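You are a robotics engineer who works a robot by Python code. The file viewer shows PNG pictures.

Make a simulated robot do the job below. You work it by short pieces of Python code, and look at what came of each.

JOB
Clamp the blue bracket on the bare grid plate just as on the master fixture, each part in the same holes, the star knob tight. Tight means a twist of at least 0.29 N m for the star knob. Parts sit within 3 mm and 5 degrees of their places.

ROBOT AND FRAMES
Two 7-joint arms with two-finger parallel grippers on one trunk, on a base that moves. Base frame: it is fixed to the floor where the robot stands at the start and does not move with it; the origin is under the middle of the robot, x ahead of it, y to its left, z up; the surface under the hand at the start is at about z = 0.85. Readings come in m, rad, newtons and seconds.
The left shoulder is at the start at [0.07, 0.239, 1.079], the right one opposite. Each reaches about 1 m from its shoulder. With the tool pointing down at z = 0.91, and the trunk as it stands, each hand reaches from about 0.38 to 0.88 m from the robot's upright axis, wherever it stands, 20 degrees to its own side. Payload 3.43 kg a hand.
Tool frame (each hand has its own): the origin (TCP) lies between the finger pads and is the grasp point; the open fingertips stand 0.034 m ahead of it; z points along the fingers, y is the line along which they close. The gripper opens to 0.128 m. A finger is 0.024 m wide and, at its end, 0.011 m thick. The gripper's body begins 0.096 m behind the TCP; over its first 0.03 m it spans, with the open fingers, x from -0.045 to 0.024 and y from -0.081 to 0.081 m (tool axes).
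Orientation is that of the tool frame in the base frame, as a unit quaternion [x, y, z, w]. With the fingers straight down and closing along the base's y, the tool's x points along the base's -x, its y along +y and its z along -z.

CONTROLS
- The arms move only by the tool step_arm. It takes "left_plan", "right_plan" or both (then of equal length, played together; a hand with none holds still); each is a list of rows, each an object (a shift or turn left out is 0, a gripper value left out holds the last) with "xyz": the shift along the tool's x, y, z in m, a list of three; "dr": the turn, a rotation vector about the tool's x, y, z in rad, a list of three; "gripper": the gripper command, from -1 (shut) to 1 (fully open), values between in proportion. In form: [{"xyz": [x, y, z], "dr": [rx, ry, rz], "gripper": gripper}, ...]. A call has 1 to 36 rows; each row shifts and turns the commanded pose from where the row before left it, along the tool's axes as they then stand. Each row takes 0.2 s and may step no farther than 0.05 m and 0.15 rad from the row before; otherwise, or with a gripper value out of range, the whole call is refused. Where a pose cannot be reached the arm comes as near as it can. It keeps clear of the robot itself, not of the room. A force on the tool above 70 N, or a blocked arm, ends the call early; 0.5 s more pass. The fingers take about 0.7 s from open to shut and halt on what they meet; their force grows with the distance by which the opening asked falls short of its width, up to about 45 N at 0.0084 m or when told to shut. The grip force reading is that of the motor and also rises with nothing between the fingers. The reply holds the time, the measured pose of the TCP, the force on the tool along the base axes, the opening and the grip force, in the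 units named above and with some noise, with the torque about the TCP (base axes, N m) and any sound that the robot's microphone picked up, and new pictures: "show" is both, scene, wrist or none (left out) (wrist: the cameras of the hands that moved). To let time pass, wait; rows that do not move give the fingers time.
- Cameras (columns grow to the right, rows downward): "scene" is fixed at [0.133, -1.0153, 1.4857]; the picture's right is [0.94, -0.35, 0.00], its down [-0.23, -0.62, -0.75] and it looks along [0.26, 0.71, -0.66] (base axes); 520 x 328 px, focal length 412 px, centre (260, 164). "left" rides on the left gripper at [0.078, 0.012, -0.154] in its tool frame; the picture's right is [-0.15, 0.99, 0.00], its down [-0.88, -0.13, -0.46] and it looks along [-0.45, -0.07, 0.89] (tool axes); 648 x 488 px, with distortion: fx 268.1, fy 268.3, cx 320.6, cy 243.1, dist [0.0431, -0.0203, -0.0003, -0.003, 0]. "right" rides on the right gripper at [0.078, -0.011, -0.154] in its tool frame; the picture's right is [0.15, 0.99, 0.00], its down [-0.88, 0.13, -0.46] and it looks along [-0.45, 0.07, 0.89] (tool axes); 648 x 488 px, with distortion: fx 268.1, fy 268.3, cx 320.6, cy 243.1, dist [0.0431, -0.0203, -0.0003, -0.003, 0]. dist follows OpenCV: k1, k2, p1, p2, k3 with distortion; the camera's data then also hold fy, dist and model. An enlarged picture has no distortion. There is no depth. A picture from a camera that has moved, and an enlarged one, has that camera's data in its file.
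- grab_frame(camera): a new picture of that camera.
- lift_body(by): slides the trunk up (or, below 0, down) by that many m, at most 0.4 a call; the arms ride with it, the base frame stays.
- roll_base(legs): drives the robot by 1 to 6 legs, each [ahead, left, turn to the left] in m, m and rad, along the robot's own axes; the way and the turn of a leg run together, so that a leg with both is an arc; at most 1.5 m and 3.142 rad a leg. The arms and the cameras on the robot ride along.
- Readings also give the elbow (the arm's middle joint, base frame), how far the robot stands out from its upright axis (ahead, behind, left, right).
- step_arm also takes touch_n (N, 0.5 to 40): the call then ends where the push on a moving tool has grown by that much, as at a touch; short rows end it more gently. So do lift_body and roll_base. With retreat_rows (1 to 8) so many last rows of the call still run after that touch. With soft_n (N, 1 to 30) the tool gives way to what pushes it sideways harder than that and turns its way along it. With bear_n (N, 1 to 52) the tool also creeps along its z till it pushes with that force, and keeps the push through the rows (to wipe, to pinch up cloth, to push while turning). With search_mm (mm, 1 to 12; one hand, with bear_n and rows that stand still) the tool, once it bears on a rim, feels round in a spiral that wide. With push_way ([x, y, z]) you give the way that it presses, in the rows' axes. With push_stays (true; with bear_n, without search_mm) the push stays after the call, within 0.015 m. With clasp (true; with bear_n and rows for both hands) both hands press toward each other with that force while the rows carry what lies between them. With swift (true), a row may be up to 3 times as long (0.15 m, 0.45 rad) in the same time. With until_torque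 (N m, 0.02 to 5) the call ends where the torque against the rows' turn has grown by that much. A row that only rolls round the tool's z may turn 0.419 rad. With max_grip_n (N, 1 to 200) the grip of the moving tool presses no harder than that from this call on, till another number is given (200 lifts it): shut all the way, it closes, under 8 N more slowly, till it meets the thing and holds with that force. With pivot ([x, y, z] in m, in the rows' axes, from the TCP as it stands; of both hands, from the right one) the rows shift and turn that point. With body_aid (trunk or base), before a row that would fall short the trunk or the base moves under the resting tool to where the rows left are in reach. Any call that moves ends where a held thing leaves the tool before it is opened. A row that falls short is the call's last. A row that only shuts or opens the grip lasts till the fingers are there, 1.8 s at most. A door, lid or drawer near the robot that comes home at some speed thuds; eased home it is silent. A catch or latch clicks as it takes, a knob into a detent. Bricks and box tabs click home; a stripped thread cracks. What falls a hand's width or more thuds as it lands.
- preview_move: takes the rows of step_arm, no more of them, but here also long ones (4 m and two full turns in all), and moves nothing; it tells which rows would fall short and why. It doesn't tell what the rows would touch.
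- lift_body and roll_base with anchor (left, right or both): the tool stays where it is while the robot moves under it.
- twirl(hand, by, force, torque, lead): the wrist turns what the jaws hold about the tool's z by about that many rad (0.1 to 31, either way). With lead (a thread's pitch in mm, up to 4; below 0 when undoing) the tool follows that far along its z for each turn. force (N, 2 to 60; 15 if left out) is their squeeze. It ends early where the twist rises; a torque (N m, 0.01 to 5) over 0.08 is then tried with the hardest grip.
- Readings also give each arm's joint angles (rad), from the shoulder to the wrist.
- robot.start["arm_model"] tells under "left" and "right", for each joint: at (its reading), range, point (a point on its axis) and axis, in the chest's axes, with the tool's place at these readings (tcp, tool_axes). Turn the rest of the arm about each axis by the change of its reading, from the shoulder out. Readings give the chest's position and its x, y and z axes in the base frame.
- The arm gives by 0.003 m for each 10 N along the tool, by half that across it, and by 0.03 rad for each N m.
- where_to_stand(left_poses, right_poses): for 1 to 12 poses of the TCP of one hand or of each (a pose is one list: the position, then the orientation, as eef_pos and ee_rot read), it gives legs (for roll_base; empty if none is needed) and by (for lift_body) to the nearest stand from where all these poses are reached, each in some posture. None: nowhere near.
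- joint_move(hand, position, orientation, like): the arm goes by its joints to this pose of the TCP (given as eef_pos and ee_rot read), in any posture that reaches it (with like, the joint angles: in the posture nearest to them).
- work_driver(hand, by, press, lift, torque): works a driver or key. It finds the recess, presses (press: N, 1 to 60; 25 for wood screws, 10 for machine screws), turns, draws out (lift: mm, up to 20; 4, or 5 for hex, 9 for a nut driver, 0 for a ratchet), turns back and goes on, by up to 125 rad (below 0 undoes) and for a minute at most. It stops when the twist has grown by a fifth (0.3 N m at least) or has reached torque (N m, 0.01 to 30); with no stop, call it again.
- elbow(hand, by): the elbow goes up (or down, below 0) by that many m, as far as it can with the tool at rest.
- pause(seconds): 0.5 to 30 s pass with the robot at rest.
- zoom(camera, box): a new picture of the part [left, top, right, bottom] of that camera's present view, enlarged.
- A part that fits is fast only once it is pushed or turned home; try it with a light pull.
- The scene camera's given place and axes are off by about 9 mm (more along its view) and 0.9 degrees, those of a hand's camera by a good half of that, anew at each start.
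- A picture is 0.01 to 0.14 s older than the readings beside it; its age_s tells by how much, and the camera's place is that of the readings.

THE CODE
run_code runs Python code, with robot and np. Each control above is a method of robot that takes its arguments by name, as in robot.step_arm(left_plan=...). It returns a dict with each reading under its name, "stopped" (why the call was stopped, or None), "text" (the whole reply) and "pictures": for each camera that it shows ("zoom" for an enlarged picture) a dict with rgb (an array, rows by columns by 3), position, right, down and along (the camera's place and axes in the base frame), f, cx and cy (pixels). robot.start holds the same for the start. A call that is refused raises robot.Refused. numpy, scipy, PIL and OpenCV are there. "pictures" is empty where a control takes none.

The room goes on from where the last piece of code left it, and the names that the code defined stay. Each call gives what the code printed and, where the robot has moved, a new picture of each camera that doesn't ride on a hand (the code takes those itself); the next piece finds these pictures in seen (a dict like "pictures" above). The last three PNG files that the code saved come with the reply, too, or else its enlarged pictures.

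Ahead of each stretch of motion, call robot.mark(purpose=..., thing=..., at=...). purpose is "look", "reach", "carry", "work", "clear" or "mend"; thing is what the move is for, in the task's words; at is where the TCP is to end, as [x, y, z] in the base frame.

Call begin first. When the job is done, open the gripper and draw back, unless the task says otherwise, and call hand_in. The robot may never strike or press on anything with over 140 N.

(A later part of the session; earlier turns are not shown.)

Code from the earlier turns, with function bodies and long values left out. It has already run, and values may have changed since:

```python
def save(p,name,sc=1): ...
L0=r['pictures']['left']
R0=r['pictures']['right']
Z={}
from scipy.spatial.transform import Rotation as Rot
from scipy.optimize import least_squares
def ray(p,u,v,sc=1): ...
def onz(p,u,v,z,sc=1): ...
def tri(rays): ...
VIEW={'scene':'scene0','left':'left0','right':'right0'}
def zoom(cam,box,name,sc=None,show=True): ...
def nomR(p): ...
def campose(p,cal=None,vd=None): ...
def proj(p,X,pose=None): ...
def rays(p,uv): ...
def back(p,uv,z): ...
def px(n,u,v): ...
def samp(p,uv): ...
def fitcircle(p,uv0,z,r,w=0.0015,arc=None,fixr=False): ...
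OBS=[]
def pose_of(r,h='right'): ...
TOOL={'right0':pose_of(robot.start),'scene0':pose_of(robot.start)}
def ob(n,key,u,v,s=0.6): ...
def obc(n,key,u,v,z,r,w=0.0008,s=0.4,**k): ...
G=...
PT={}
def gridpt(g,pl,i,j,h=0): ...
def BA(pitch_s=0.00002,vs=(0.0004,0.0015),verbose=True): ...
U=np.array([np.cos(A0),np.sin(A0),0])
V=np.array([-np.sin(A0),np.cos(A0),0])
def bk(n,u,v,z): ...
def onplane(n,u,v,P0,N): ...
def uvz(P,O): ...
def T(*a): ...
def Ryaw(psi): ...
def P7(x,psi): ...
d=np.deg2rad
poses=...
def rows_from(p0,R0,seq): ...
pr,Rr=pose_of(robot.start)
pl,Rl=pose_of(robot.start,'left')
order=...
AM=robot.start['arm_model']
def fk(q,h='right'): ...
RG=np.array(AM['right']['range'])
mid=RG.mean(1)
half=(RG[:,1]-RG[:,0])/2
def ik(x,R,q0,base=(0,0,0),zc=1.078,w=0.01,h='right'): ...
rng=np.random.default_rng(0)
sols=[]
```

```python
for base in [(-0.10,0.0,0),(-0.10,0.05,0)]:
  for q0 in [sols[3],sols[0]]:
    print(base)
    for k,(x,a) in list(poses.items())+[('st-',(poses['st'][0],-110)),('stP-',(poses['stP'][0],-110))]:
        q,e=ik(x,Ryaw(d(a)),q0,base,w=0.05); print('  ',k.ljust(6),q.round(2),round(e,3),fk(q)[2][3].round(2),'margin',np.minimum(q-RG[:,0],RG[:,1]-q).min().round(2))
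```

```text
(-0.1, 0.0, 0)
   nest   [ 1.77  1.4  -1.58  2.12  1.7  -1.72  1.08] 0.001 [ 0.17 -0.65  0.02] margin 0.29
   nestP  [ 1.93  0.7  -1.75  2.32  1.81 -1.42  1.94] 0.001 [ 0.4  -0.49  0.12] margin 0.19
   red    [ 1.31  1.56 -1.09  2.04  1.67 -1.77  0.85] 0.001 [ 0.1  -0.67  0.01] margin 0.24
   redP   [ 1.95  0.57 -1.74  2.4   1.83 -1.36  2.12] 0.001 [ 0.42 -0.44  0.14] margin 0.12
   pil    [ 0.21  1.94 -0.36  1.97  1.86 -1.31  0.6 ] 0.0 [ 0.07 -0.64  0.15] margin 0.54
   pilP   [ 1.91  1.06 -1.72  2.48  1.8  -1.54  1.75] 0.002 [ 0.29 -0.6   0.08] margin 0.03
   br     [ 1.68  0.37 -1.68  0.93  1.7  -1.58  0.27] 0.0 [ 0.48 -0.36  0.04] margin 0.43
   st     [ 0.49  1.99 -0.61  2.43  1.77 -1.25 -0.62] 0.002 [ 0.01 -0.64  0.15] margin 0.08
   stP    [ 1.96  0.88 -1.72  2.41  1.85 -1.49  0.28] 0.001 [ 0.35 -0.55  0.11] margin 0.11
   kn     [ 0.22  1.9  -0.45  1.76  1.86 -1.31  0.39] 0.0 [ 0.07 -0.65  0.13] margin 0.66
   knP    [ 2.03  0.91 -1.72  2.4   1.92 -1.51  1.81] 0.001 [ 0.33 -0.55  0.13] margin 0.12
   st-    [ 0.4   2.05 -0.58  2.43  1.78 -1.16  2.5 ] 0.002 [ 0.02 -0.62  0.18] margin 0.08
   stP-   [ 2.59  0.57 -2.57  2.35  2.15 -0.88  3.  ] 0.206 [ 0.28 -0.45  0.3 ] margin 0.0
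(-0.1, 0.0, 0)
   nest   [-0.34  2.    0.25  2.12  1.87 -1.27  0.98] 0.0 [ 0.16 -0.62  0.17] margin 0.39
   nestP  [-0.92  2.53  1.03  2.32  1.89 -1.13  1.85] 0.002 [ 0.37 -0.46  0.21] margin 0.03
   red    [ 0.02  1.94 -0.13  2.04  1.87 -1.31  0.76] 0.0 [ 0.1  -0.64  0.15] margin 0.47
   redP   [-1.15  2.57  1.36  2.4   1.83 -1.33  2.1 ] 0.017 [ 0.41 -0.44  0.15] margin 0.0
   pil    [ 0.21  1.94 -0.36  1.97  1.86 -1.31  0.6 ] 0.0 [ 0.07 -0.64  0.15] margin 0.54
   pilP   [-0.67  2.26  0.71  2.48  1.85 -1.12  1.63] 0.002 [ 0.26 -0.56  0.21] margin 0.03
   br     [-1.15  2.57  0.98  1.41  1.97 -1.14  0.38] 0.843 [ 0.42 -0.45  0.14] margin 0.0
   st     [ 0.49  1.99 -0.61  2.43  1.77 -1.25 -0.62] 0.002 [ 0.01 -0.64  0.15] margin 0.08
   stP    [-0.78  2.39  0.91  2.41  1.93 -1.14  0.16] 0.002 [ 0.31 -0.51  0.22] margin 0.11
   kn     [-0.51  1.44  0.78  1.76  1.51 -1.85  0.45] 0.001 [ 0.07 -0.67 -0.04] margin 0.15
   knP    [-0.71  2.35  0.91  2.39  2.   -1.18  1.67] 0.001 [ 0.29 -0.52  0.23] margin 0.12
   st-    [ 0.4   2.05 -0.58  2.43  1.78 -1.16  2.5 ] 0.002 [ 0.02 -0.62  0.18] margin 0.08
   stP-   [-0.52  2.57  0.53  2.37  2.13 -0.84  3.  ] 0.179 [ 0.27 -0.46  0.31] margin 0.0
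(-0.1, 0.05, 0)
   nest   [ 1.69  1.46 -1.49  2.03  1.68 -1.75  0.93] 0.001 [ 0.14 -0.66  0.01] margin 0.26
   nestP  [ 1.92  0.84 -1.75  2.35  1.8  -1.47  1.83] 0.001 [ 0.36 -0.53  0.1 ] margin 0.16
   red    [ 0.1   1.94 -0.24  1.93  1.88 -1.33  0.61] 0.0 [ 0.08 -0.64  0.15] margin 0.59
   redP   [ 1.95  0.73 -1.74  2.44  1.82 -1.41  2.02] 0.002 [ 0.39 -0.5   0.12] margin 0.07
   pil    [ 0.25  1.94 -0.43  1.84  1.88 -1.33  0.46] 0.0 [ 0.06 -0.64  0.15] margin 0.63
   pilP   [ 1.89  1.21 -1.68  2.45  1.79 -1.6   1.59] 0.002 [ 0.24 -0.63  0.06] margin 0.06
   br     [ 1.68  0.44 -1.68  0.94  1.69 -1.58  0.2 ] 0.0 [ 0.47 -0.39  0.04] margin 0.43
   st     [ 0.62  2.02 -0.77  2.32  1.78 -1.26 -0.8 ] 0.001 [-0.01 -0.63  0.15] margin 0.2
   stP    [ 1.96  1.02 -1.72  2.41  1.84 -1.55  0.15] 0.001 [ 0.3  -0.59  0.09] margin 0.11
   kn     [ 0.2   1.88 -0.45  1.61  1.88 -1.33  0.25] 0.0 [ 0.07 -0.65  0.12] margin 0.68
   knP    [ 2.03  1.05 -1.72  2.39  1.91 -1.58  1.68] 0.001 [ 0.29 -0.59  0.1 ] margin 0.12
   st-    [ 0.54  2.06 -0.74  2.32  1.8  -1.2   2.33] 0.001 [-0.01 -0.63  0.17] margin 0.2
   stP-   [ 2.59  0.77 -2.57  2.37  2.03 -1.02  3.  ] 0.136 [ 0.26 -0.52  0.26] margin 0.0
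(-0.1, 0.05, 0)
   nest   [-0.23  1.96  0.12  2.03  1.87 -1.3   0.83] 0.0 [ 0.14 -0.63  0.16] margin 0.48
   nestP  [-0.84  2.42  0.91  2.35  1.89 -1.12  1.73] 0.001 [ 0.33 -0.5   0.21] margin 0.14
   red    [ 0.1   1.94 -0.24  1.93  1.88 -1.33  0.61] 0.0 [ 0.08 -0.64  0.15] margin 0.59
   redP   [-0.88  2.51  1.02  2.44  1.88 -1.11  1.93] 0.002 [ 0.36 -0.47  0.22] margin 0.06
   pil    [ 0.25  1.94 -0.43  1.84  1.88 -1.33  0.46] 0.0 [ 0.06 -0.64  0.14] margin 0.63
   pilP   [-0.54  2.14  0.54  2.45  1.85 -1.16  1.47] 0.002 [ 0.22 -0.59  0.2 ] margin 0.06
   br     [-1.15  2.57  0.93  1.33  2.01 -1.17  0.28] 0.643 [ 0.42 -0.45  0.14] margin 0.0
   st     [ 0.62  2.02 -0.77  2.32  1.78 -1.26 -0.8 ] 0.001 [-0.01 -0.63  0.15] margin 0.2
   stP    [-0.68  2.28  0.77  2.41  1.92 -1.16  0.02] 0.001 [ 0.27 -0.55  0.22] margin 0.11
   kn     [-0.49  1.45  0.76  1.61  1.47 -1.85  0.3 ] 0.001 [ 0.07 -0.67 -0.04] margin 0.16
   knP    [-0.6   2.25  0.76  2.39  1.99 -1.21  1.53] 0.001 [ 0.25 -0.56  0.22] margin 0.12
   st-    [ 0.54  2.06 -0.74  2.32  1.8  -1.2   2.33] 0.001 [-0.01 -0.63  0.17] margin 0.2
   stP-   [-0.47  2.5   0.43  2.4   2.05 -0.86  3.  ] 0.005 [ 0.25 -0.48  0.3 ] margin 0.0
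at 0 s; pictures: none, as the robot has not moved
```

```python
base=(-0.09,0.0,-0.35)
for k,(x,a) in list(poses.items()):
    q,e=ik(x,Ryaw(d(a)),sols[3],base,w=0.05); print('  ',k.ljust(6),q.round(2),round(e,3),fk(q)[2][3].round(2),'margin',np.minimum(q-RG[:,0],RG[:,1]-q).min().round(2))
for k in ('br','nestP'):
    x,a=poses[k]; q,e=ik(x,Ryaw(d(a)),np.array(AM['left']['at']),base,w=0.05,h='left'); print('L ',k.ljust(6),q.round(2),round(e,3),fk(q,'left')[2][3].round(2))
S0=robot.grab_frame(camera='scene')['pictures']['scene']; S0.update(cam='scene',view='scene0',sc=1); Z['S0']=S0
for q in [(80,327),(183,38),(352,41),(468,327)]: print(uvz(bk('S0',*q,0.85),np.zeros(3)))
zoom('scene',[0,130,260,328],'baseS'); zoom('scene',[0,0,260,164],'base2S')
```

```text
nest   [ 1.86  0.89 -1.76  1.91  1.75 -1.54  1.  ] 0.0 [ 0.35 -0.55  0.08] margin 0.47
   nestP  [ 1.9   0.3  -1.72  2.09  1.83 -1.38  1.74] 0.0 [ 0.46 -0.33  0.13] margin 0.42
   red    [ 1.85  1.03 -1.75  1.86  1.73 -1.59  0.81] 0.0 [ 0.3  -0.59  0.07] margin 0.42
   redP   [ 1.93  0.22 -1.7   2.17  1.84 -1.34  1.9 ] 0.0 [ 0.47 -0.3   0.15] margin 0.34
   pil    [ 1.83  1.12 -1.74  1.8   1.7  -1.62  0.68] 0.0 [ 0.28 -0.61  0.05] margin 0.39
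   pilP   [ 1.9   0.62 -1.74  2.26  1.8  -1.42  1.59] 0.001 [ 0.41 -0.46  0.12] margin 0.26
   br     [ 1.62 -0.31 -1.38  0.19  1.4  -1.62 -0.14] 0.169 [ 0.46 -0.07  0.03] margin 0.09
   st     [ 1.8   1.22 -1.68  2.28  1.7  -1.6  -0.52] 0.001 [ 0.24 -0.63  0.04] margin 0.24
   stP    [ 1.93  0.47 -1.71  2.18  1.85 -1.41  0.09] 0.0 [ 0.44 -0.4   0.14] margin 0.34
   kn     [ 1.76  1.13 -1.71  1.6   1.65 -1.61  0.46] 0.0 [ 0.27 -0.61  0.04] margin 0.4
   knP    [ 1.98  0.5  -1.7   2.17  1.91 -1.42  1.62] 0.0 [ 0.43 -0.41  0.16] margin 0.34
L  br     [ 1.68  0.04 -1.72  0.63 -1.39  1.58 -1.91] 0.002 [0.49 0.23 0.04]
L  nestP  [ 1.92  0.28 -1.74  2.07 -1.3   1.35 -1.41] 0.0 [0.46 0.33 0.14]
[ 191.5 -583.9  850. ]
[196.1 502.4 850. ]
[800.2 495.5 850. ]
[ 806.2 -577.6  850. ]
at 0 s; pictures: baseS.png, base2S.png
```

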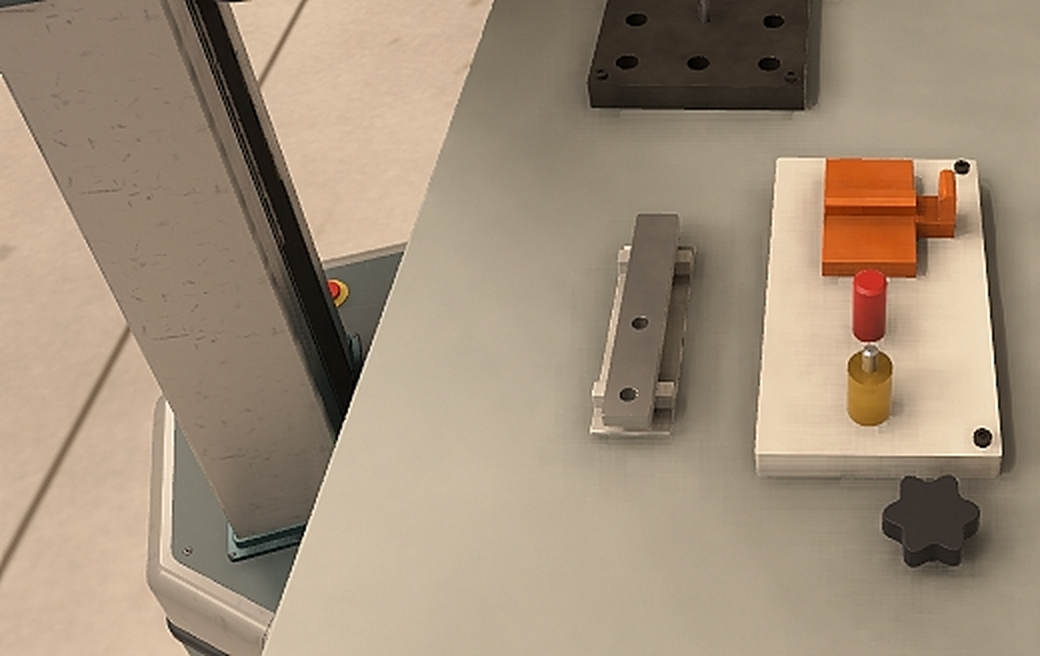

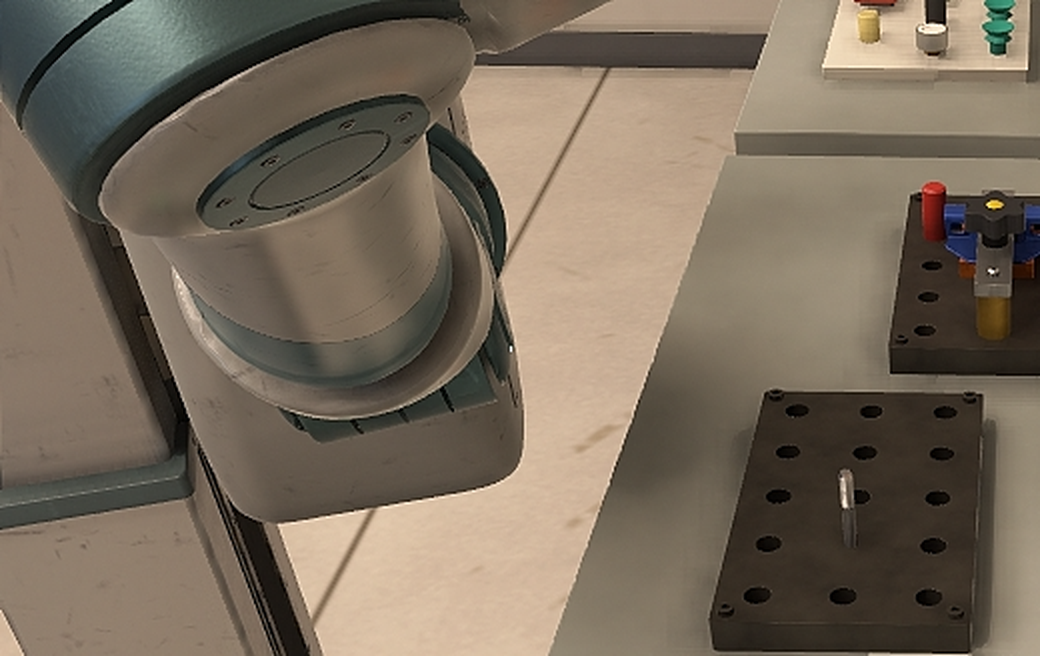

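```python
robot.mark(purpose='reach',thing='orange nest',at=[0.342,-0.4566,0.99])
r=robot.roll_base(legs=[[-0.08,-0.015,-0.35]]); print(r['text']); LAST=r
VIEW.update(left='left1',right='right1',scene='scene1')
for c in('left','right'):
    p=robot.grab_frame(camera=c)['pictures'][c]; p.update(cam=c,view=VIEW[c],sc=1.5); Z[VIEW[c]]=p; save(p,c+'.png',1.5)
    t,Rt=pose_of(r,c); print(c,Rt.T@(p['position']-t),(Rt.T@nomR(p)).T)
```

```text
clock: 1.9
left_eef_pos: [0.4256, -0.2638, 1.1743]
left_ee_rot: [0.174, 0.985, 0.001, 0.0]
left_ft_force: [0.2, 0.2, -0.2]
left_ft_torque: [0.0, -0.02, 0.0]
left_finger_gap: 0.1282
left_finger_force: 0.1
left_joint angles: [1.981, 0.009, -1.239, 1.197, -1.281, 2.011, -1.819]
left_elbow: [0.4198, 0.0421, 1.2575]
right_eef_pos: [0.1296, -0.5662, 1.1478]
right_ee_rot: [0.174, 0.985, 0.002, 0.0]
right_ft_force: [0.2, -0.1, -0.3]
right_ft_torque: [0.0, 0.01, 0.03]
right_finger_gap: 0.1278
right_finger_force: 0.1
right_joint angles: [0.094, 2.21, 0.262, 1.939, 2.293, -1.634, 0.449]
right_elbow: [-0.2064, -0.5696, 1.3442]
trunk travel left (down, up): [-0.56, 0.38]
robot x, y, heading: [-0.0812, -0.0014, -0.345]
stands out: [0.615, 0.299, 0.305, 0.669]
chest position: [-0.08, -0.0048, 1.0786]
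chest axes: [[0.9396, -0.3424, -0.0025], [0.3424, 0.9396, 0.0024], [0.0015, -0.0031, 1.0]]
left [ 0.0756  0.0116 -0.1549] [[-0.147   0.9891 -0.0012]
 [-0.8799 -0.1313 -0.4567]
 [-0.4519 -0.0661  0.8896]]
right [ 0.0779 -0.0106 -0.1542] [[ 0.1456  0.9893  0.0011]
 [-0.8806  0.1301 -0.4557]
 [-0.451   0.0654  0.8901]]
at 2 s; pictures: scene, left.png, right.png
```

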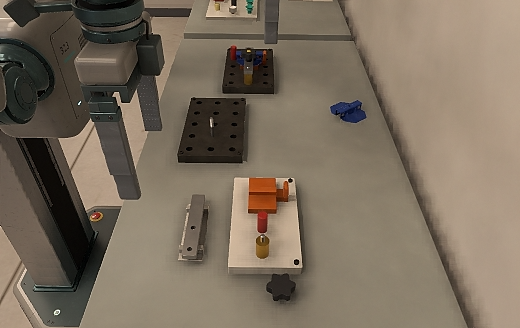

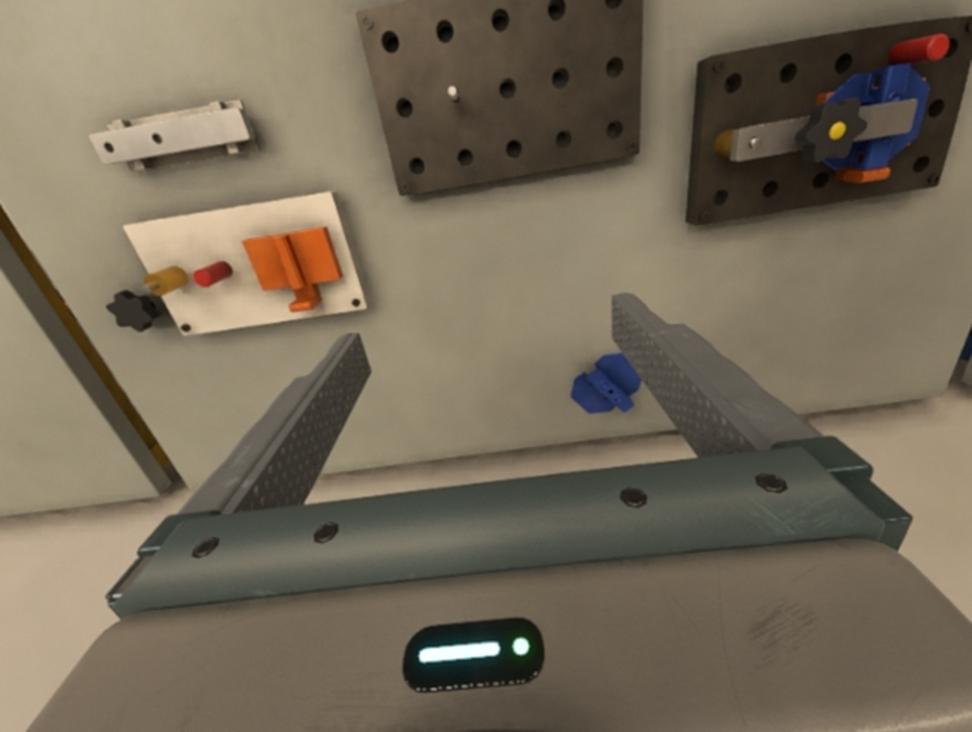

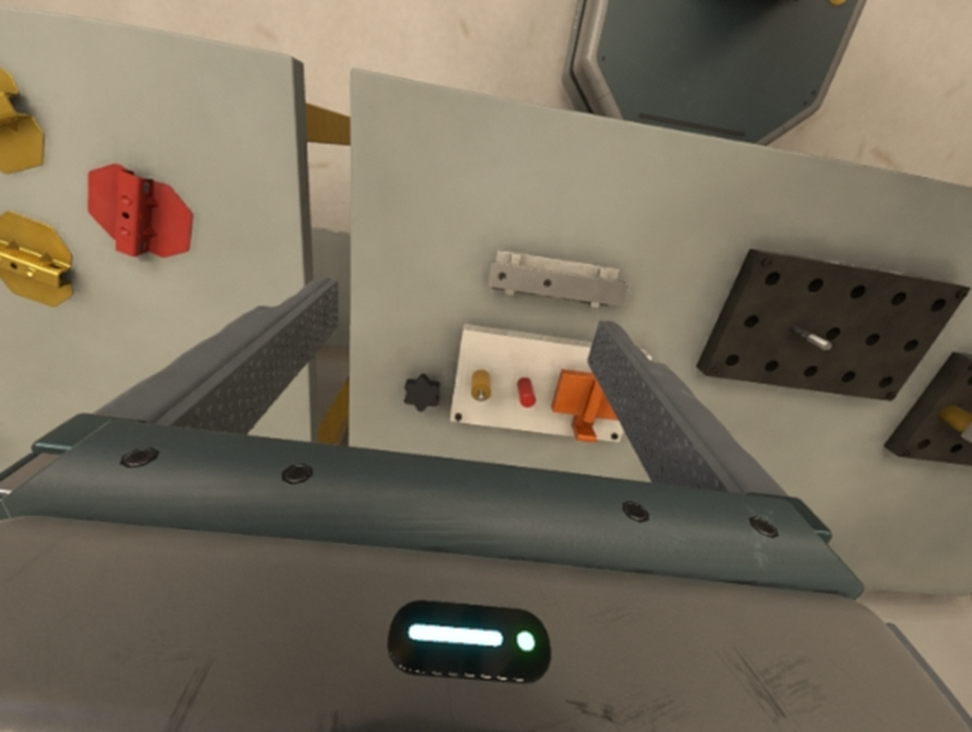

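```python
TOOL['right1']=TOOL['scene1']=pose_of(LAST); TOOL['left1']=pose_of(LAST,'left'); TOOL['left0']=pose_of(robot.start,'left')
MOUNT={'left':[('left0',Z['mL']),('left1',Z['left1'])],'right':[('right0',Z['tR']),('right1',Z['right1'])]}
def zoomat(cam,pts,name,m=0.015,show=True,sc=None):
    p=Z['S0'] if cam=='scene' else Z[VIEW[cam]]
    pts=np.atleast_2d(pts); P=np.concatenate([pts+m*np.array(e) for e in [(1,0,0),(-1,0,0),(0,1,0),(0,-1,0),(0,0,1),(0,0,-1)]])
    uv=proj(p,P); H,W=p['rgb'].shape[:2]; lo=uv.min(0); hi=uv.max(0)
    return zoom(cam,[max(0,lo[0]),max(0,lo[1]),min(W,hi[0]),min(H,hi[1])],name,show=show,sc=sc)
def autoholes(n,pl,skip=(),emax=0.16,w=0.003):
    p=Z[n]; H,W=p['rgb'].shape[:2]; got=[]
    for i in range(5):
        for j in range(3):
            if (i,j)==(1,1) or (i,j) in skip: continue
            X=gridpt(G,pl,i,j); uv=proj(p,X); ring=proj(p,X+0.0095*np.array([U,-U,V,-V]))
            if ring.min()<2 or ring[:,0].max()>W-3 or ring[:,1].max()>H-3: continue
            u,r,e,c=fitcircle(p,uv,X[2],0.0078,w); u,r,e,c=fitcircle(p,u,X[2],0.0078,0.0012)
            if e<emax and abs(r-0.0078)<0.0003: OBS.append((n,(pl,i,j),u,0.3)); got.append(((i,j),tuple(uvz(c,X)[:2].tolist())))
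    print(n,got)
BH=[gridpt(G,'B',i,j) for i in(0,4) for j in(0,2)]; MH=[gridpt(G,'M',i,j) for i in(0,4) for j in(0,2)]
zoomat('left',BH,'l1B',show=False); autoholes('l1B','B')
zoomat('left',MH,'l1M',show=False); autoholes('l1M','M',skip=[(0,1),(2,1),(3,1),(3,0),(3,2),(2,2)])
zoomat('right',BH,'r1B',show=False); autoholes('r1B','B',skip=[(2,1)])
zoomat('right',[PT['knob'],PT['n2'],PT['n3']],'r1T',m=0.03)
zoomat('left',[PT['knob'],PT['n2'],PT['n3']],'l1T',m=0.03)
zoomat('left',[PT['bh']],'l1b',m=0.06)
SH=[np.array([0.1733,-0.5412,0.876]),np.array([0.1904,-0.4945,0.876])]
for c in('left','right'): zoomat(c,SH,c[0]+'1s',m=0.03,show=False)
for n in('l1s','r1s','sS2'):
    for i in(0,1):
        u,r,e,c=fitcircle(Z[n],proj(Z[n],SH[i]),0.876,0.00475,0.0025); u,r,e,c=fitcircle(Z[n],u,0.876,0.00475,0.001); print(n,i,r,e,uvz(c,SH[i])); OBS.append((n,('P','sh%d'%i),u,0.5))
```

```text
l1B [((0, 0), (1.1, 0.5)), ((0, 1), (1.1, 0.5)), ((0, 2), (1.2, 0.4)), ((1, 0), (1.2, 0.5)), ((2, 0), (1.2, 0.5)), ((2, 1), (1.2, 0.5)), ((2, 2), (1.3, 0.5)), ((3, 0), (1.2, 0.5)), ((3, 1), (1.2, 0.5)), ((3, 2), (1.4, 0.5)), ((4, 1), (1.2, 0.5)), ((4, 2), (1.2, 0.5))]
l1M [((0, 0), (1.5, 0.7)), ((0, 2), (1.5, 0.6)), ((1, 0), (1.5, 0.7)), ((1, 2), (1.6, 0.6)), ((2, 0), (1.5, 0.8)), ((4, 0), (1.5, 0.8)), ((4, 1), (1.7, 0.8)), ((4, 2), (1.7, 0.8))]
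r1B [((0, 0), (0.9, -1.6)), ((0, 1), (0.7, -1.8)), ((0, 2), (0.5, -2.0)), ((1, 0), (1.0, -1.8)), ((1, 2), (0.7, -2.1)), ((2, 0), (1.2, -2.0)), ((2, 2), (0.8, -2.4)), ((3, 0), (1.3, -2.2)), ((3, 1), (1.1, -2.4)), ((3, 2), (1.0, -2.6)), ((4, 0), (1.4, -2.4)), ((4, 1), (1.3, -2.6)), ((4, 2), (1.1, -2.8))]
l1s 0 0.004685716591491903 0.022223428798612135 [0.6 1.2 0. ]
l1s 1 0.004704381401868689 0.021416078234001653 [0.5 1.3 0. ]
r1s 0 0.004623895207619296 0.0222886132021122 [-0.5 -0.5  0. ]
r1s 1 0.004635864231956012 0.03201813267254386 [-0.4 -0.5  0. ]
sS2 0 0.004741736512220466 0.057613126685994505 [-0.1  0.3  0. ]
sS2 1 0.004759458708549491 0.06198461198948978 [-0.1  0.4  0. ]
at 2 s; pictures: r1T.png, l1T.png, l1b.png
```

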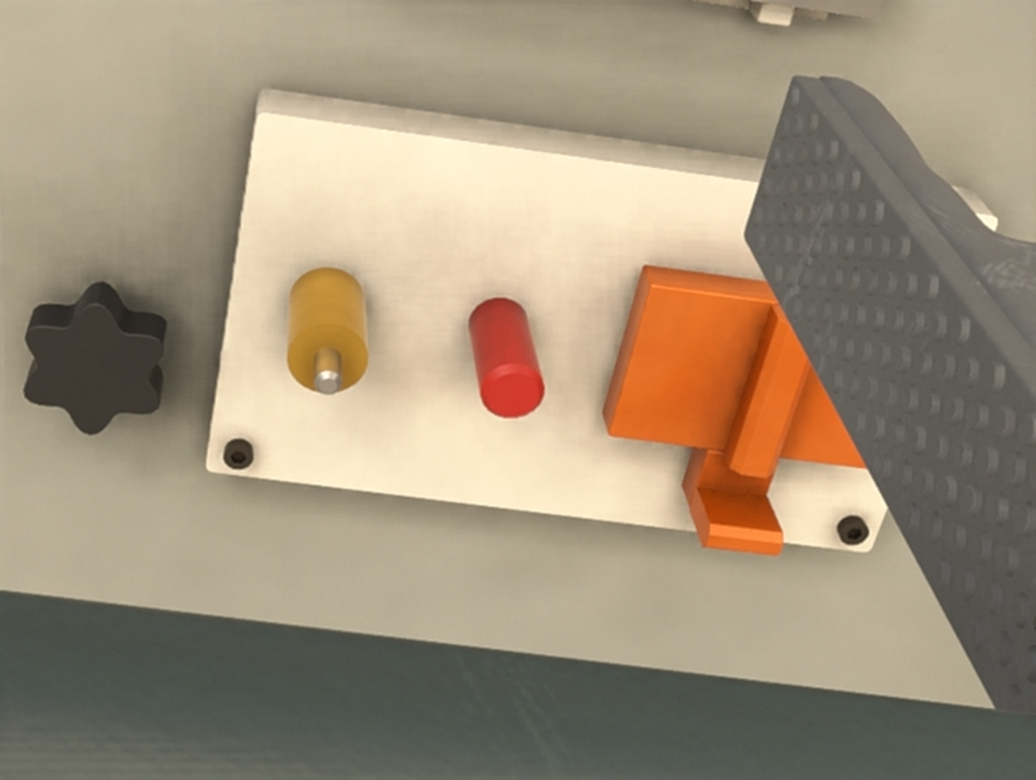

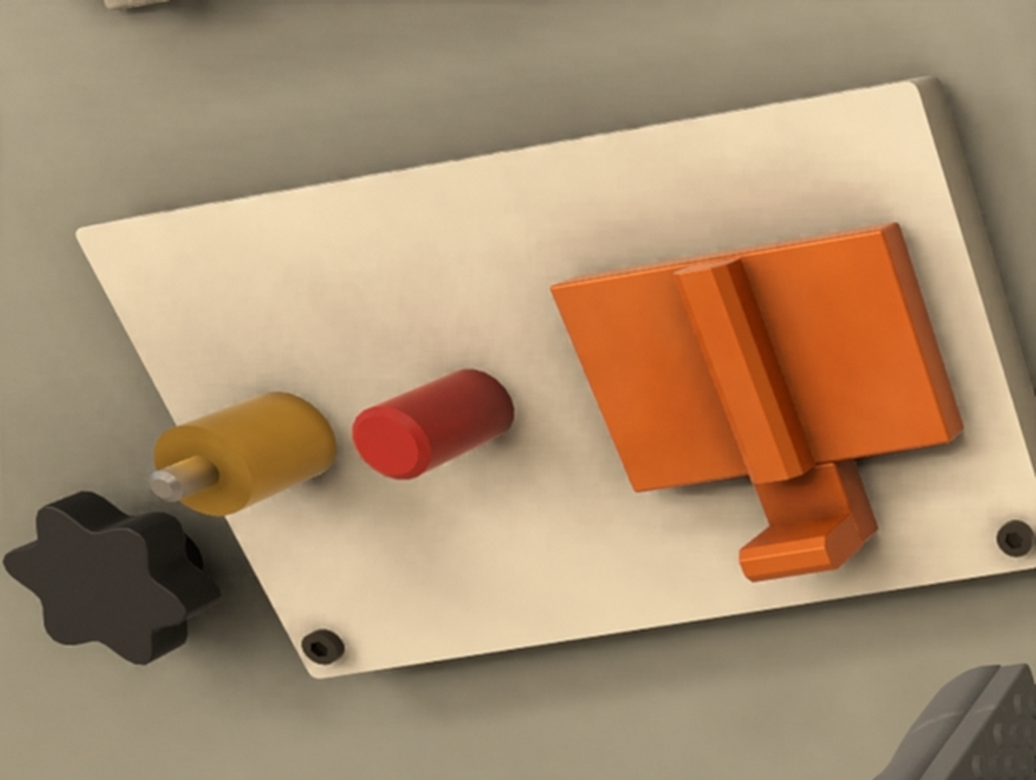

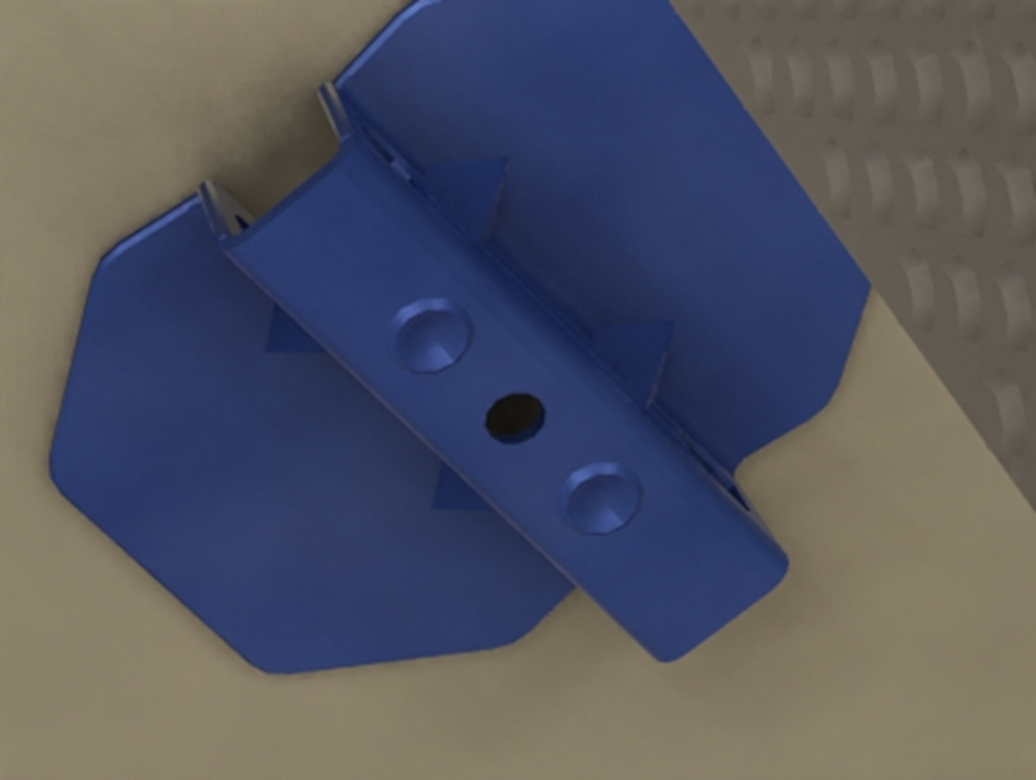

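```python
ob('r1T',('P','red'),512,391); ob('r1T',('P','piltip'),328,383); ob('r1T',('P','pilsh'),328,355); ob('r1T',('P','tscrew'),238,456); ob('r1T',('P','knob'),94,368,1.0); ob('r1T',('P','n0'),651,287,0.8); ob('r1T',('P','n1'),609,435,0.8); ob('r1T',('P','ts2'),855,532); ob('tR',('P','ts2'),546,693); ob('tS',('P','ts2'),711,93); ob('l1T',('P','ts2'),1014,539)
ob('l1T',('P','red'),386,444); ob('l1T',('P','piltip'),164,486); ob('l1T',('P','tscrew'),319,648); ob('l1T',('P','n0'),551,287,.8); ob('l1T',('P','n1'),636,492,.8); ob('l1T',('P','n2'),949,443,.8); ob('l1T',('P','n3'),880,227,.8)
ob('l1b',('P','bh'),515,418); ob('l1b',('P','b1'),432,336,1); ob('l1b',('P','b2'),601,499,1); ob('bL',('P','b1'),425,374,1); ob('bL',('P','b2'),518,516,1); ob('bS',('P','b1'),445,262,1); ob('bS',('P','b2'),569,207,1)
BA(vs=(0.00005,0.0001)); BA(vs=(0.0006,0.0015))
zoom('scene',[80,90,200,210],'fS1'); zoom('left',[190,195,298,276],'fL1'); zoom('left',[370,170,478,251],'fL2')
```

```text
cost 155.04868824972755 348
c scene [-0.0035  0.0114  0.01    0.0084  0.0013 -0.0133] +- [0.0006 0.0007 0.0008 0.0004 0.0006 0.0007]
c left [-0.004  -0.0045 -0.0075 -0.0046 -0.0041  0.0079] +- [0.0003 0.0006 0.0008 0.0008 0.0004 0.0005]
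c right [ 0.0052  0.0041 -0.001   0.      0.009  -0.0052] +- [0.0002 0.0004 0.0009 0.0006 0.0007 0.0005]
g B [ 0.3162 -0.1777 -0.3487] +- [0.0003 0.0002 0.0006]
g M [ 0.4966  0.0855 -0.3482] +- [0.0003 0.0003 0.0007]
g z [0.873] +- [0.0009]
g pitch [0.0499] +- [0.]
g stud [0.0526] +- [0.0004]
g ma [0.0492 0.0744 0.0422] +- [0.0002 0.0002 0.0003]
g fin [0.0119 0.0651 0.034 ] +- [0.0002 0.0003 0.0007]
p b1 [ 0.6651 -0.2142  0.8721] +- [0.0004 0.0004 0.001 ]
p b2 [ 0.6957 -0.2049  0.8719] +- [0.0005 0.0004 0.001 ]
p bh [ 0.6805 -0.2097  0.8716] +- [0.0004 0.0004 0.0009]
p knob [ 0.2992 -0.6646  0.8786] +- [0.0005 0.0004 0.0011]
p n0 [ 0.3009 -0.4898  0.884 ] +- [0.0004 0.0003 0.001 ]
p n1 [ 0.3526 -0.5086  0.884 ] +- [0.0004 0.0003 0.001 ]
p n2 [ 0.383  -0.4253  0.8841] +- [0.0004 0.0003 0.001 ]
p n3 [ 0.3309 -0.4063  0.884 ] +- [0.0004 0.0003 0.001 ]
p pilsh [ 0.2939 -0.5889  0.9052] +- [0.0004 0.0003 0.001 ]
p piltip [ 0.2941 -0.5885  0.9199] +- [0.0004 0.0003 0.0009]
p red [ 0.3125 -0.5374  0.9124] +- [0.0003 0.0003 0.001 ]
p sh0 [ 0.1732 -0.5415  0.8765] +- [0.0003 0.0002 0.0009]
p sh1 [ 0.1903 -0.4947  0.8766] +- [0.0003 0.0002 0.0009]
p ts2 [ 0.4151 -0.4309  0.8743] +- [0.0004 0.0003 0.001 ]
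p tscrew [ 0.3435 -0.628   0.8744] +- [0.0004 0.0003 0.0009]
v left0 [ 0.      0.0001  0.     -0.0002  0.      0.0001] +- [0.0001 0.0001 0.     0.0001 0.0001 0.0001]
v left1 [-0.     -0.0001 -0.      0.0002 -0.     -0.0001] +- [0.0001 0.0001 0.     0.0001 0.0001 0.0001]
v right0 [-0.     -0.0001  0.0001  0.0002 -0.0011  0.0001] +- [0.     0.0001 0.0001 0.0002 0.0006 0.0001]
v right1 [-0.      0.0001 -0.0001 -0.0002  0.0006 -0.0001] +- [0.     0.0001 0.0001 0.0002 0.0005 0.0001]
  big kR ('P', 'piltip') [ 2.9168 -0.5373]
  big kR ('P', 'tscrew') [ 1.4118 -0.9018]
  big mL ('MA', 0, 1) [1.5508 0.143 ]
  big r1T ('P', 'red') [-0.2915  1.9895]
  big r1T ('P', 'piltip') [0.0127 1.228 ]
  big r1T ('P', 'pilsh') [-1.1228  1.8826]
  big l1T ('P', 'n3') [0.399  1.6691]
cost 52.994868026838375 348
c scene [-0.0041  0.0115  0.0098  0.0087  0.0019 -0.0132] +- [0.0012 0.0007 0.001  0.0004 0.0014 0.0012]
c left [-0.0023 -0.0038 -0.0078 -0.0035 -0.0047  0.0085] +- [0.0007 0.0009 0.001  0.0014 0.0014 0.0019]
c right [ 0.0051  0.0042 -0.0006  0.001   0.0096 -0.0042] +- [0.0003 0.0004 0.0011 0.0012 0.0014 0.0016]
g B [ 0.3164 -0.1762 -0.3487] +- [0.0006 0.0005 0.0017]
g M [ 0.4974  0.0876 -0.3492] +- [0.0009 0.0007 0.0017]
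g z [0.8722] +- [0.0009]
g pitch [0.05] +- [0.]
g stud [0.0526] +- [0.0004]
g ma [0.0492 0.0744 0.0423] +- [0.0002 0.0002 0.0003]
g fin [0.0119 0.065  0.034 ] +- [0.0002 0.0003 0.0007]
p b1 [ 0.6659 -0.213   0.8716] +- [0.0006 0.0009 0.001 ]
p b2 [ 0.6964 -0.2037  0.8714] +- [0.0007 0.0009 0.001 ]
p bh [ 0.6813 -0.2086  0.8711] +- [0.0006 0.0009 0.001 ]
p knob [ 0.2992 -0.664   0.8779] +- [0.0007 0.0006 0.0011]
p n0 [ 0.3009 -0.489   0.8835] +- [0.0005 0.0005 0.001 ]
p n1 [ 0.3527 -0.5079  0.8834] +- [0.0005 0.0005 0.001 ]
p n2 [ 0.3831 -0.4244  0.8835] +- [0.0005 0.0006 0.001 ]
p n3 [ 0.331  -0.4055  0.8834] +- [0.0005 0.0005 0.001 ]
p pilsh [ 0.2938 -0.5881  0.9044] +- [0.0006 0.0005 0.001 ]
p piltip [ 0.2941 -0.588   0.9194] +- [0.0006 0.0005 0.0009]
p red [ 0.3125 -0.5366  0.9118] +- [0.0005 0.0005 0.001 ]
p sh0 [ 0.1731 -0.5411  0.8761] +- [0.0005 0.0005 0.0009]
p sh1 [ 0.1901 -0.4942  0.8761] +- [0.0005 0.0005 0.0009]
p ts2 [ 0.4152 -0.4301  0.8737] +- [0.0005 0.0006 0.001 ]
p tscrew [ 0.3435 -0.6274  0.8738] +- [0.0006 0.0005 0.001 ]
v left0 [ 0.0001  0.0002  0.     -0.0006 -0.0002  0.0011] +- [0.0005 0.0005 0.0004 0.0012 0.0011 0.0012]
v left1 [-0.0002 -0.0003 -0.0001  0.0004 -0.     -0.0006] +- [0.0005 0.0005 0.0004 0.0012 0.0011 0.0012]
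v right0 [ 0.     -0.0001  0.0005  0.0003 -0.0002  0.001 ] +- [0.0005 0.0004 0.0005 0.0011 0.0011 0.0012]
v right1 [ 0.0001  0.0003 -0.0009 -0.0004  0.0006 -0.0019] +- [0.0005 0.0004 0.0006 0.0011 0.0011 0.0012]
  big mL ('MA', 0, 1) [1.3981 0.1313]
at 2 s; pictures: fS1.png, fL1.png, fL2.png
```

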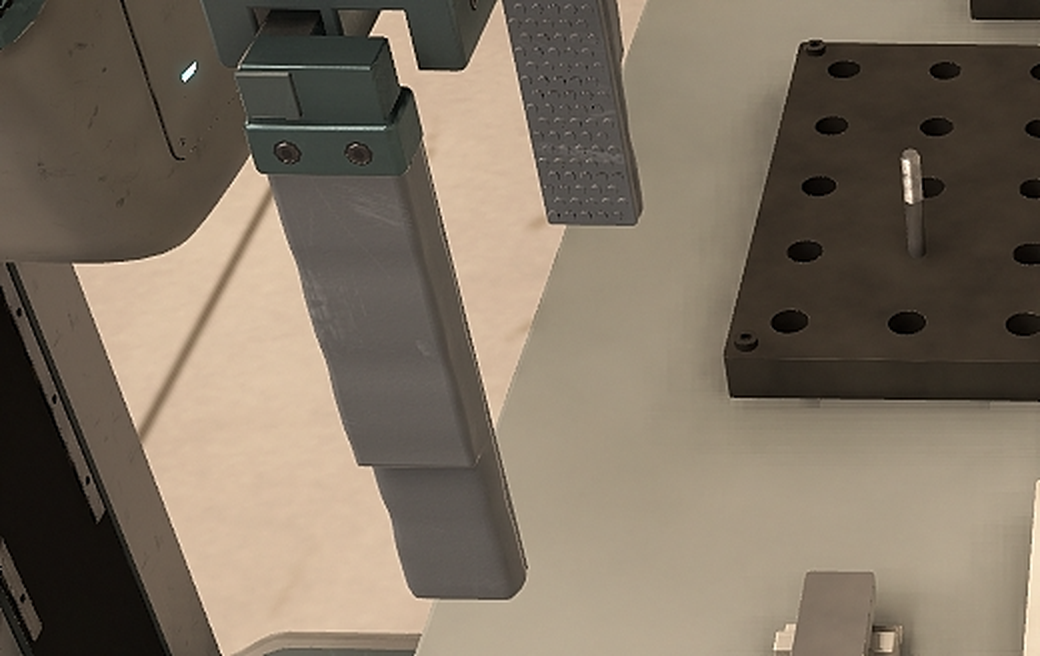

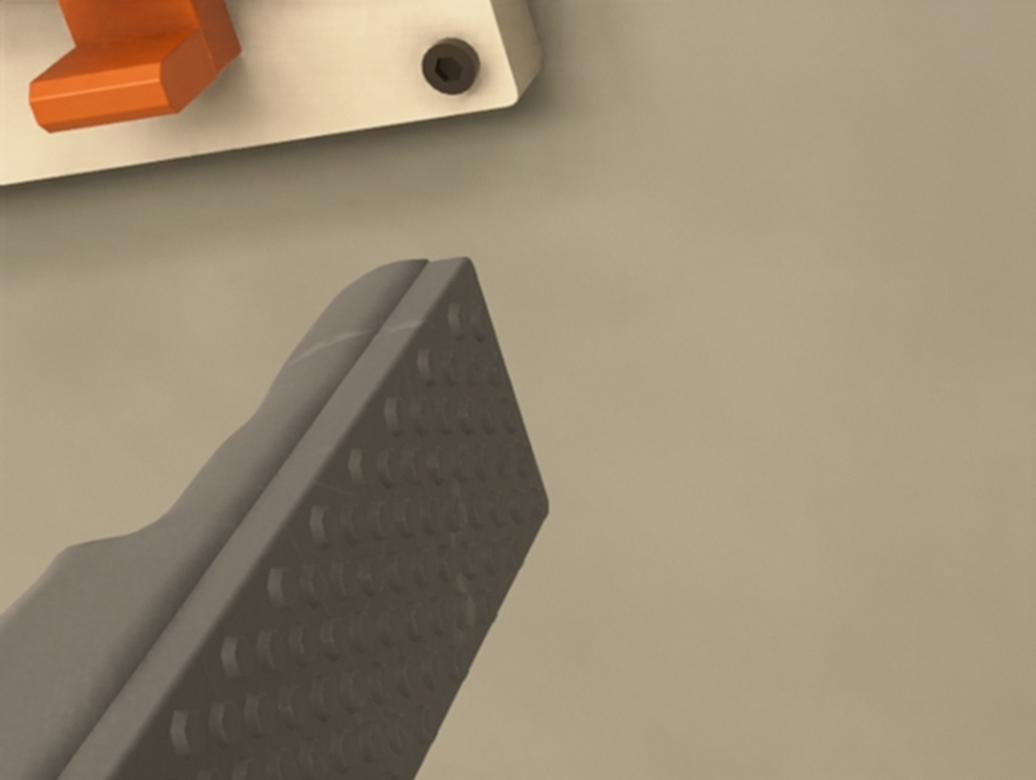

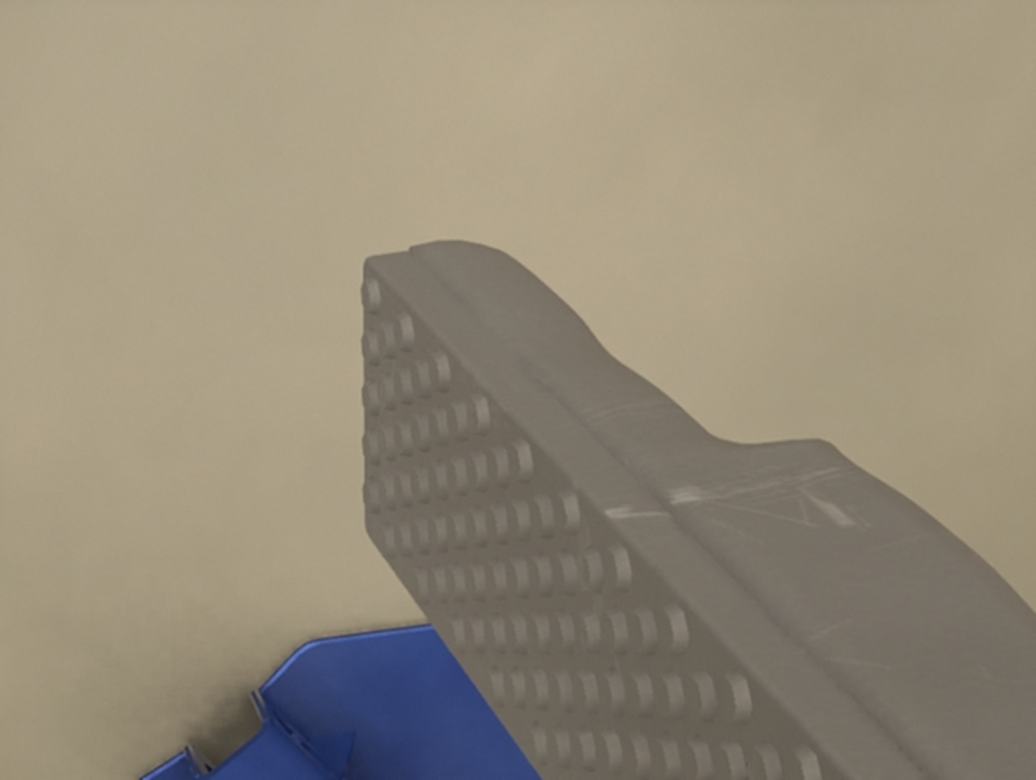

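```python
def orth(M): u,_,vt=np.linalg.svd(np.array(M)); return u@vt
MT={'right':(np.array([0.078,-0.0114,-0.1543]),orth(np.array([[0.146,0.9893,0],[-0.8806,0.130,-0.4557],[-0.451,0.0665,0.890]]).T)),
    'left':(np.array([0.077,0.0115,-0.1545]),orth(np.array([[-0.146,0.9893,0],[-0.8806,-0.130,-0.4557],[-0.451,-0.0665,0.890]]).T))}
Z['right0']=dict(R0,cam='right',view='right0',sc=1.5); Z['left0']=dict(L0,cam='left',view='left0',sc=1.5)
def toolpose(view,refined=True):
    p=Z[view]; o,R=campose(p,{p['cam']:np.zeros(6)},None if refined else {}); m,M=MT[p['cam']]; Rt=R@M.T; return o-Rt@m,Rt
for v in('right0','right1','left0','left1'): TOOL[v]=toolpose(v,False)
TOOL['scene0']=toolpose('right0'); TOOL['scene1']=toolpose('right1')
ob('fL1',('F',1,-1),470,256,2.5); ob('fL1',('F',-1,-1),550,508,2.5); ob('fL2',('F',1,1),364,257,2.5); ob('fL2',('F',-1,1),365,531,2.5)
ob('fS1',('F',1,1),548,224,1.5); ob('fS1',('F',-1,1),637,225,1.5)
for it in range(2):
    BA(vs=(0.0006,0.0015),verbose=it==1); TOOL['scene0']=toolpose('right0'); TOOL['scene1']=toolpose('right1')
for v in('right0','right1','left0','left1'): print(v,toolpose(v)[0],toolpose(v,False)[0])
zoom('scene',[40,0,220,114],'gS'); zoom('left',[470,200,600,300],'wL'); zoom('scene',[300,0,400,63],'wS')
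```

```text
cost 53.73579824197111 360
c scene [-0.0026  0.0115  0.009   0.0087  0.0016 -0.0135] +- [0.0009 0.0007 0.0009 0.0004 0.001  0.0009]
c left [-0.0022 -0.0021 -0.0076 -0.0036 -0.0042  0.008 ] +- [0.0003 0.0005 0.0009 0.0014 0.0012 0.0013]
c right [ 0.004   0.0054 -0.0006  0.001   0.0094 -0.0049] +- [0.0003 0.0004 0.0009 0.0012 0.0013 0.0014]
g B [ 0.3174 -0.177  -0.3483] +- [0.0004 0.0004 0.0012]
g M [ 0.4984  0.087  -0.3488] +- [0.0007 0.0004 0.0012]
g z [0.8725] +- [0.0009]
g pitch [0.05] +- [0.]
g stud [0.0526] +- [0.0004]
g ma [0.0492 0.0744 0.0423] +- [0.0002 0.0002 0.0003]
g fin [0.0118 0.0649 0.0341] +- [0.0001 0.0002 0.0007]
p b1 [ 0.667  -0.2137  0.8719] +- [0.0005 0.0005 0.0009]
p b2 [ 0.6976 -0.2043  0.8717] +- [0.0006 0.0006 0.0009]
p bh [ 0.6824 -0.2092  0.8714] +- [0.0005 0.0005 0.0009]
p knob [ 0.3004 -0.6649  0.8782] +- [0.0005 0.0005 0.001 ]
p n0 [ 0.3021 -0.4899  0.8838] +- [0.0004 0.0004 0.0009]
p n1 [ 0.3538 -0.5087  0.8838] +- [0.0004 0.0004 0.0009]
p n2 [ 0.3842 -0.4252  0.8839] +- [0.0004 0.0004 0.001 ]
p n3 [ 0.3321 -0.4063  0.8838] +- [0.0004 0.0004 0.001 ]
p pilsh [ 0.295  -0.589   0.9048] +- [0.0004 0.0004 0.0009]
p piltip [ 0.2953 -0.5889  0.9198] +- [0.0004 0.0004 0.0009]
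p red [ 0.3136 -0.5375  0.9122] +- [0.0004 0.0004 0.0009]
p sh0 [ 0.1742 -0.542   0.8765] +- [0.0004 0.0004 0.0009]
p sh1 [ 0.1912 -0.4951  0.8765] +- [0.0003 0.0004 0.0009]
p ts2 [ 0.4164 -0.4309  0.8741] +- [0.0004 0.0004 0.0009]
p tscrew [ 0.3447 -0.6282  0.8742] +- [0.0004 0.0004 0.0009]
v left0 [-0.0003 -0.     -0.     -0.     -0.001   0.001 ] +- [0.0005 0.0005 0.0004 0.0011 0.0011 0.0011]
v left1 [-0.0005 -0.0006 -0.0001  0.0005 -0.0004 -0.0005] +- [0.0004 0.0004 0.0004 0.0012 0.0011 0.0011]
v right0 [ 0.0001 -0.0001  0.0006  0.0003  0.0001  0.0014] +- [0.0004 0.0004 0.0005 0.0011 0.0011 0.0011]
v right1 [ 0.0005  0.0005 -0.0007 -0.0005  0.001  -0.0015] +- [0.0004 0.0004 0.0005 0.0011 0.0011 0.0011]
  big mL ('MA', 0, 1) [1.3285 0.0724]
right0 [ 0.3928 -0.4573  1.1478] [ 0.3928 -0.4575  1.1484]
right1 [ 0.1302 -0.5651  1.1486] [ 0.1299 -0.5657  1.1477]
left0 [ 0.5682 -0.0736  1.1737] [ 0.5683 -0.0732  1.1737]
left1 [ 0.4263 -0.2644  1.1745] [ 0.4271 -0.2642  1.1747]
at 2 s; pictures: gS.png, wL.png, wS.png
```

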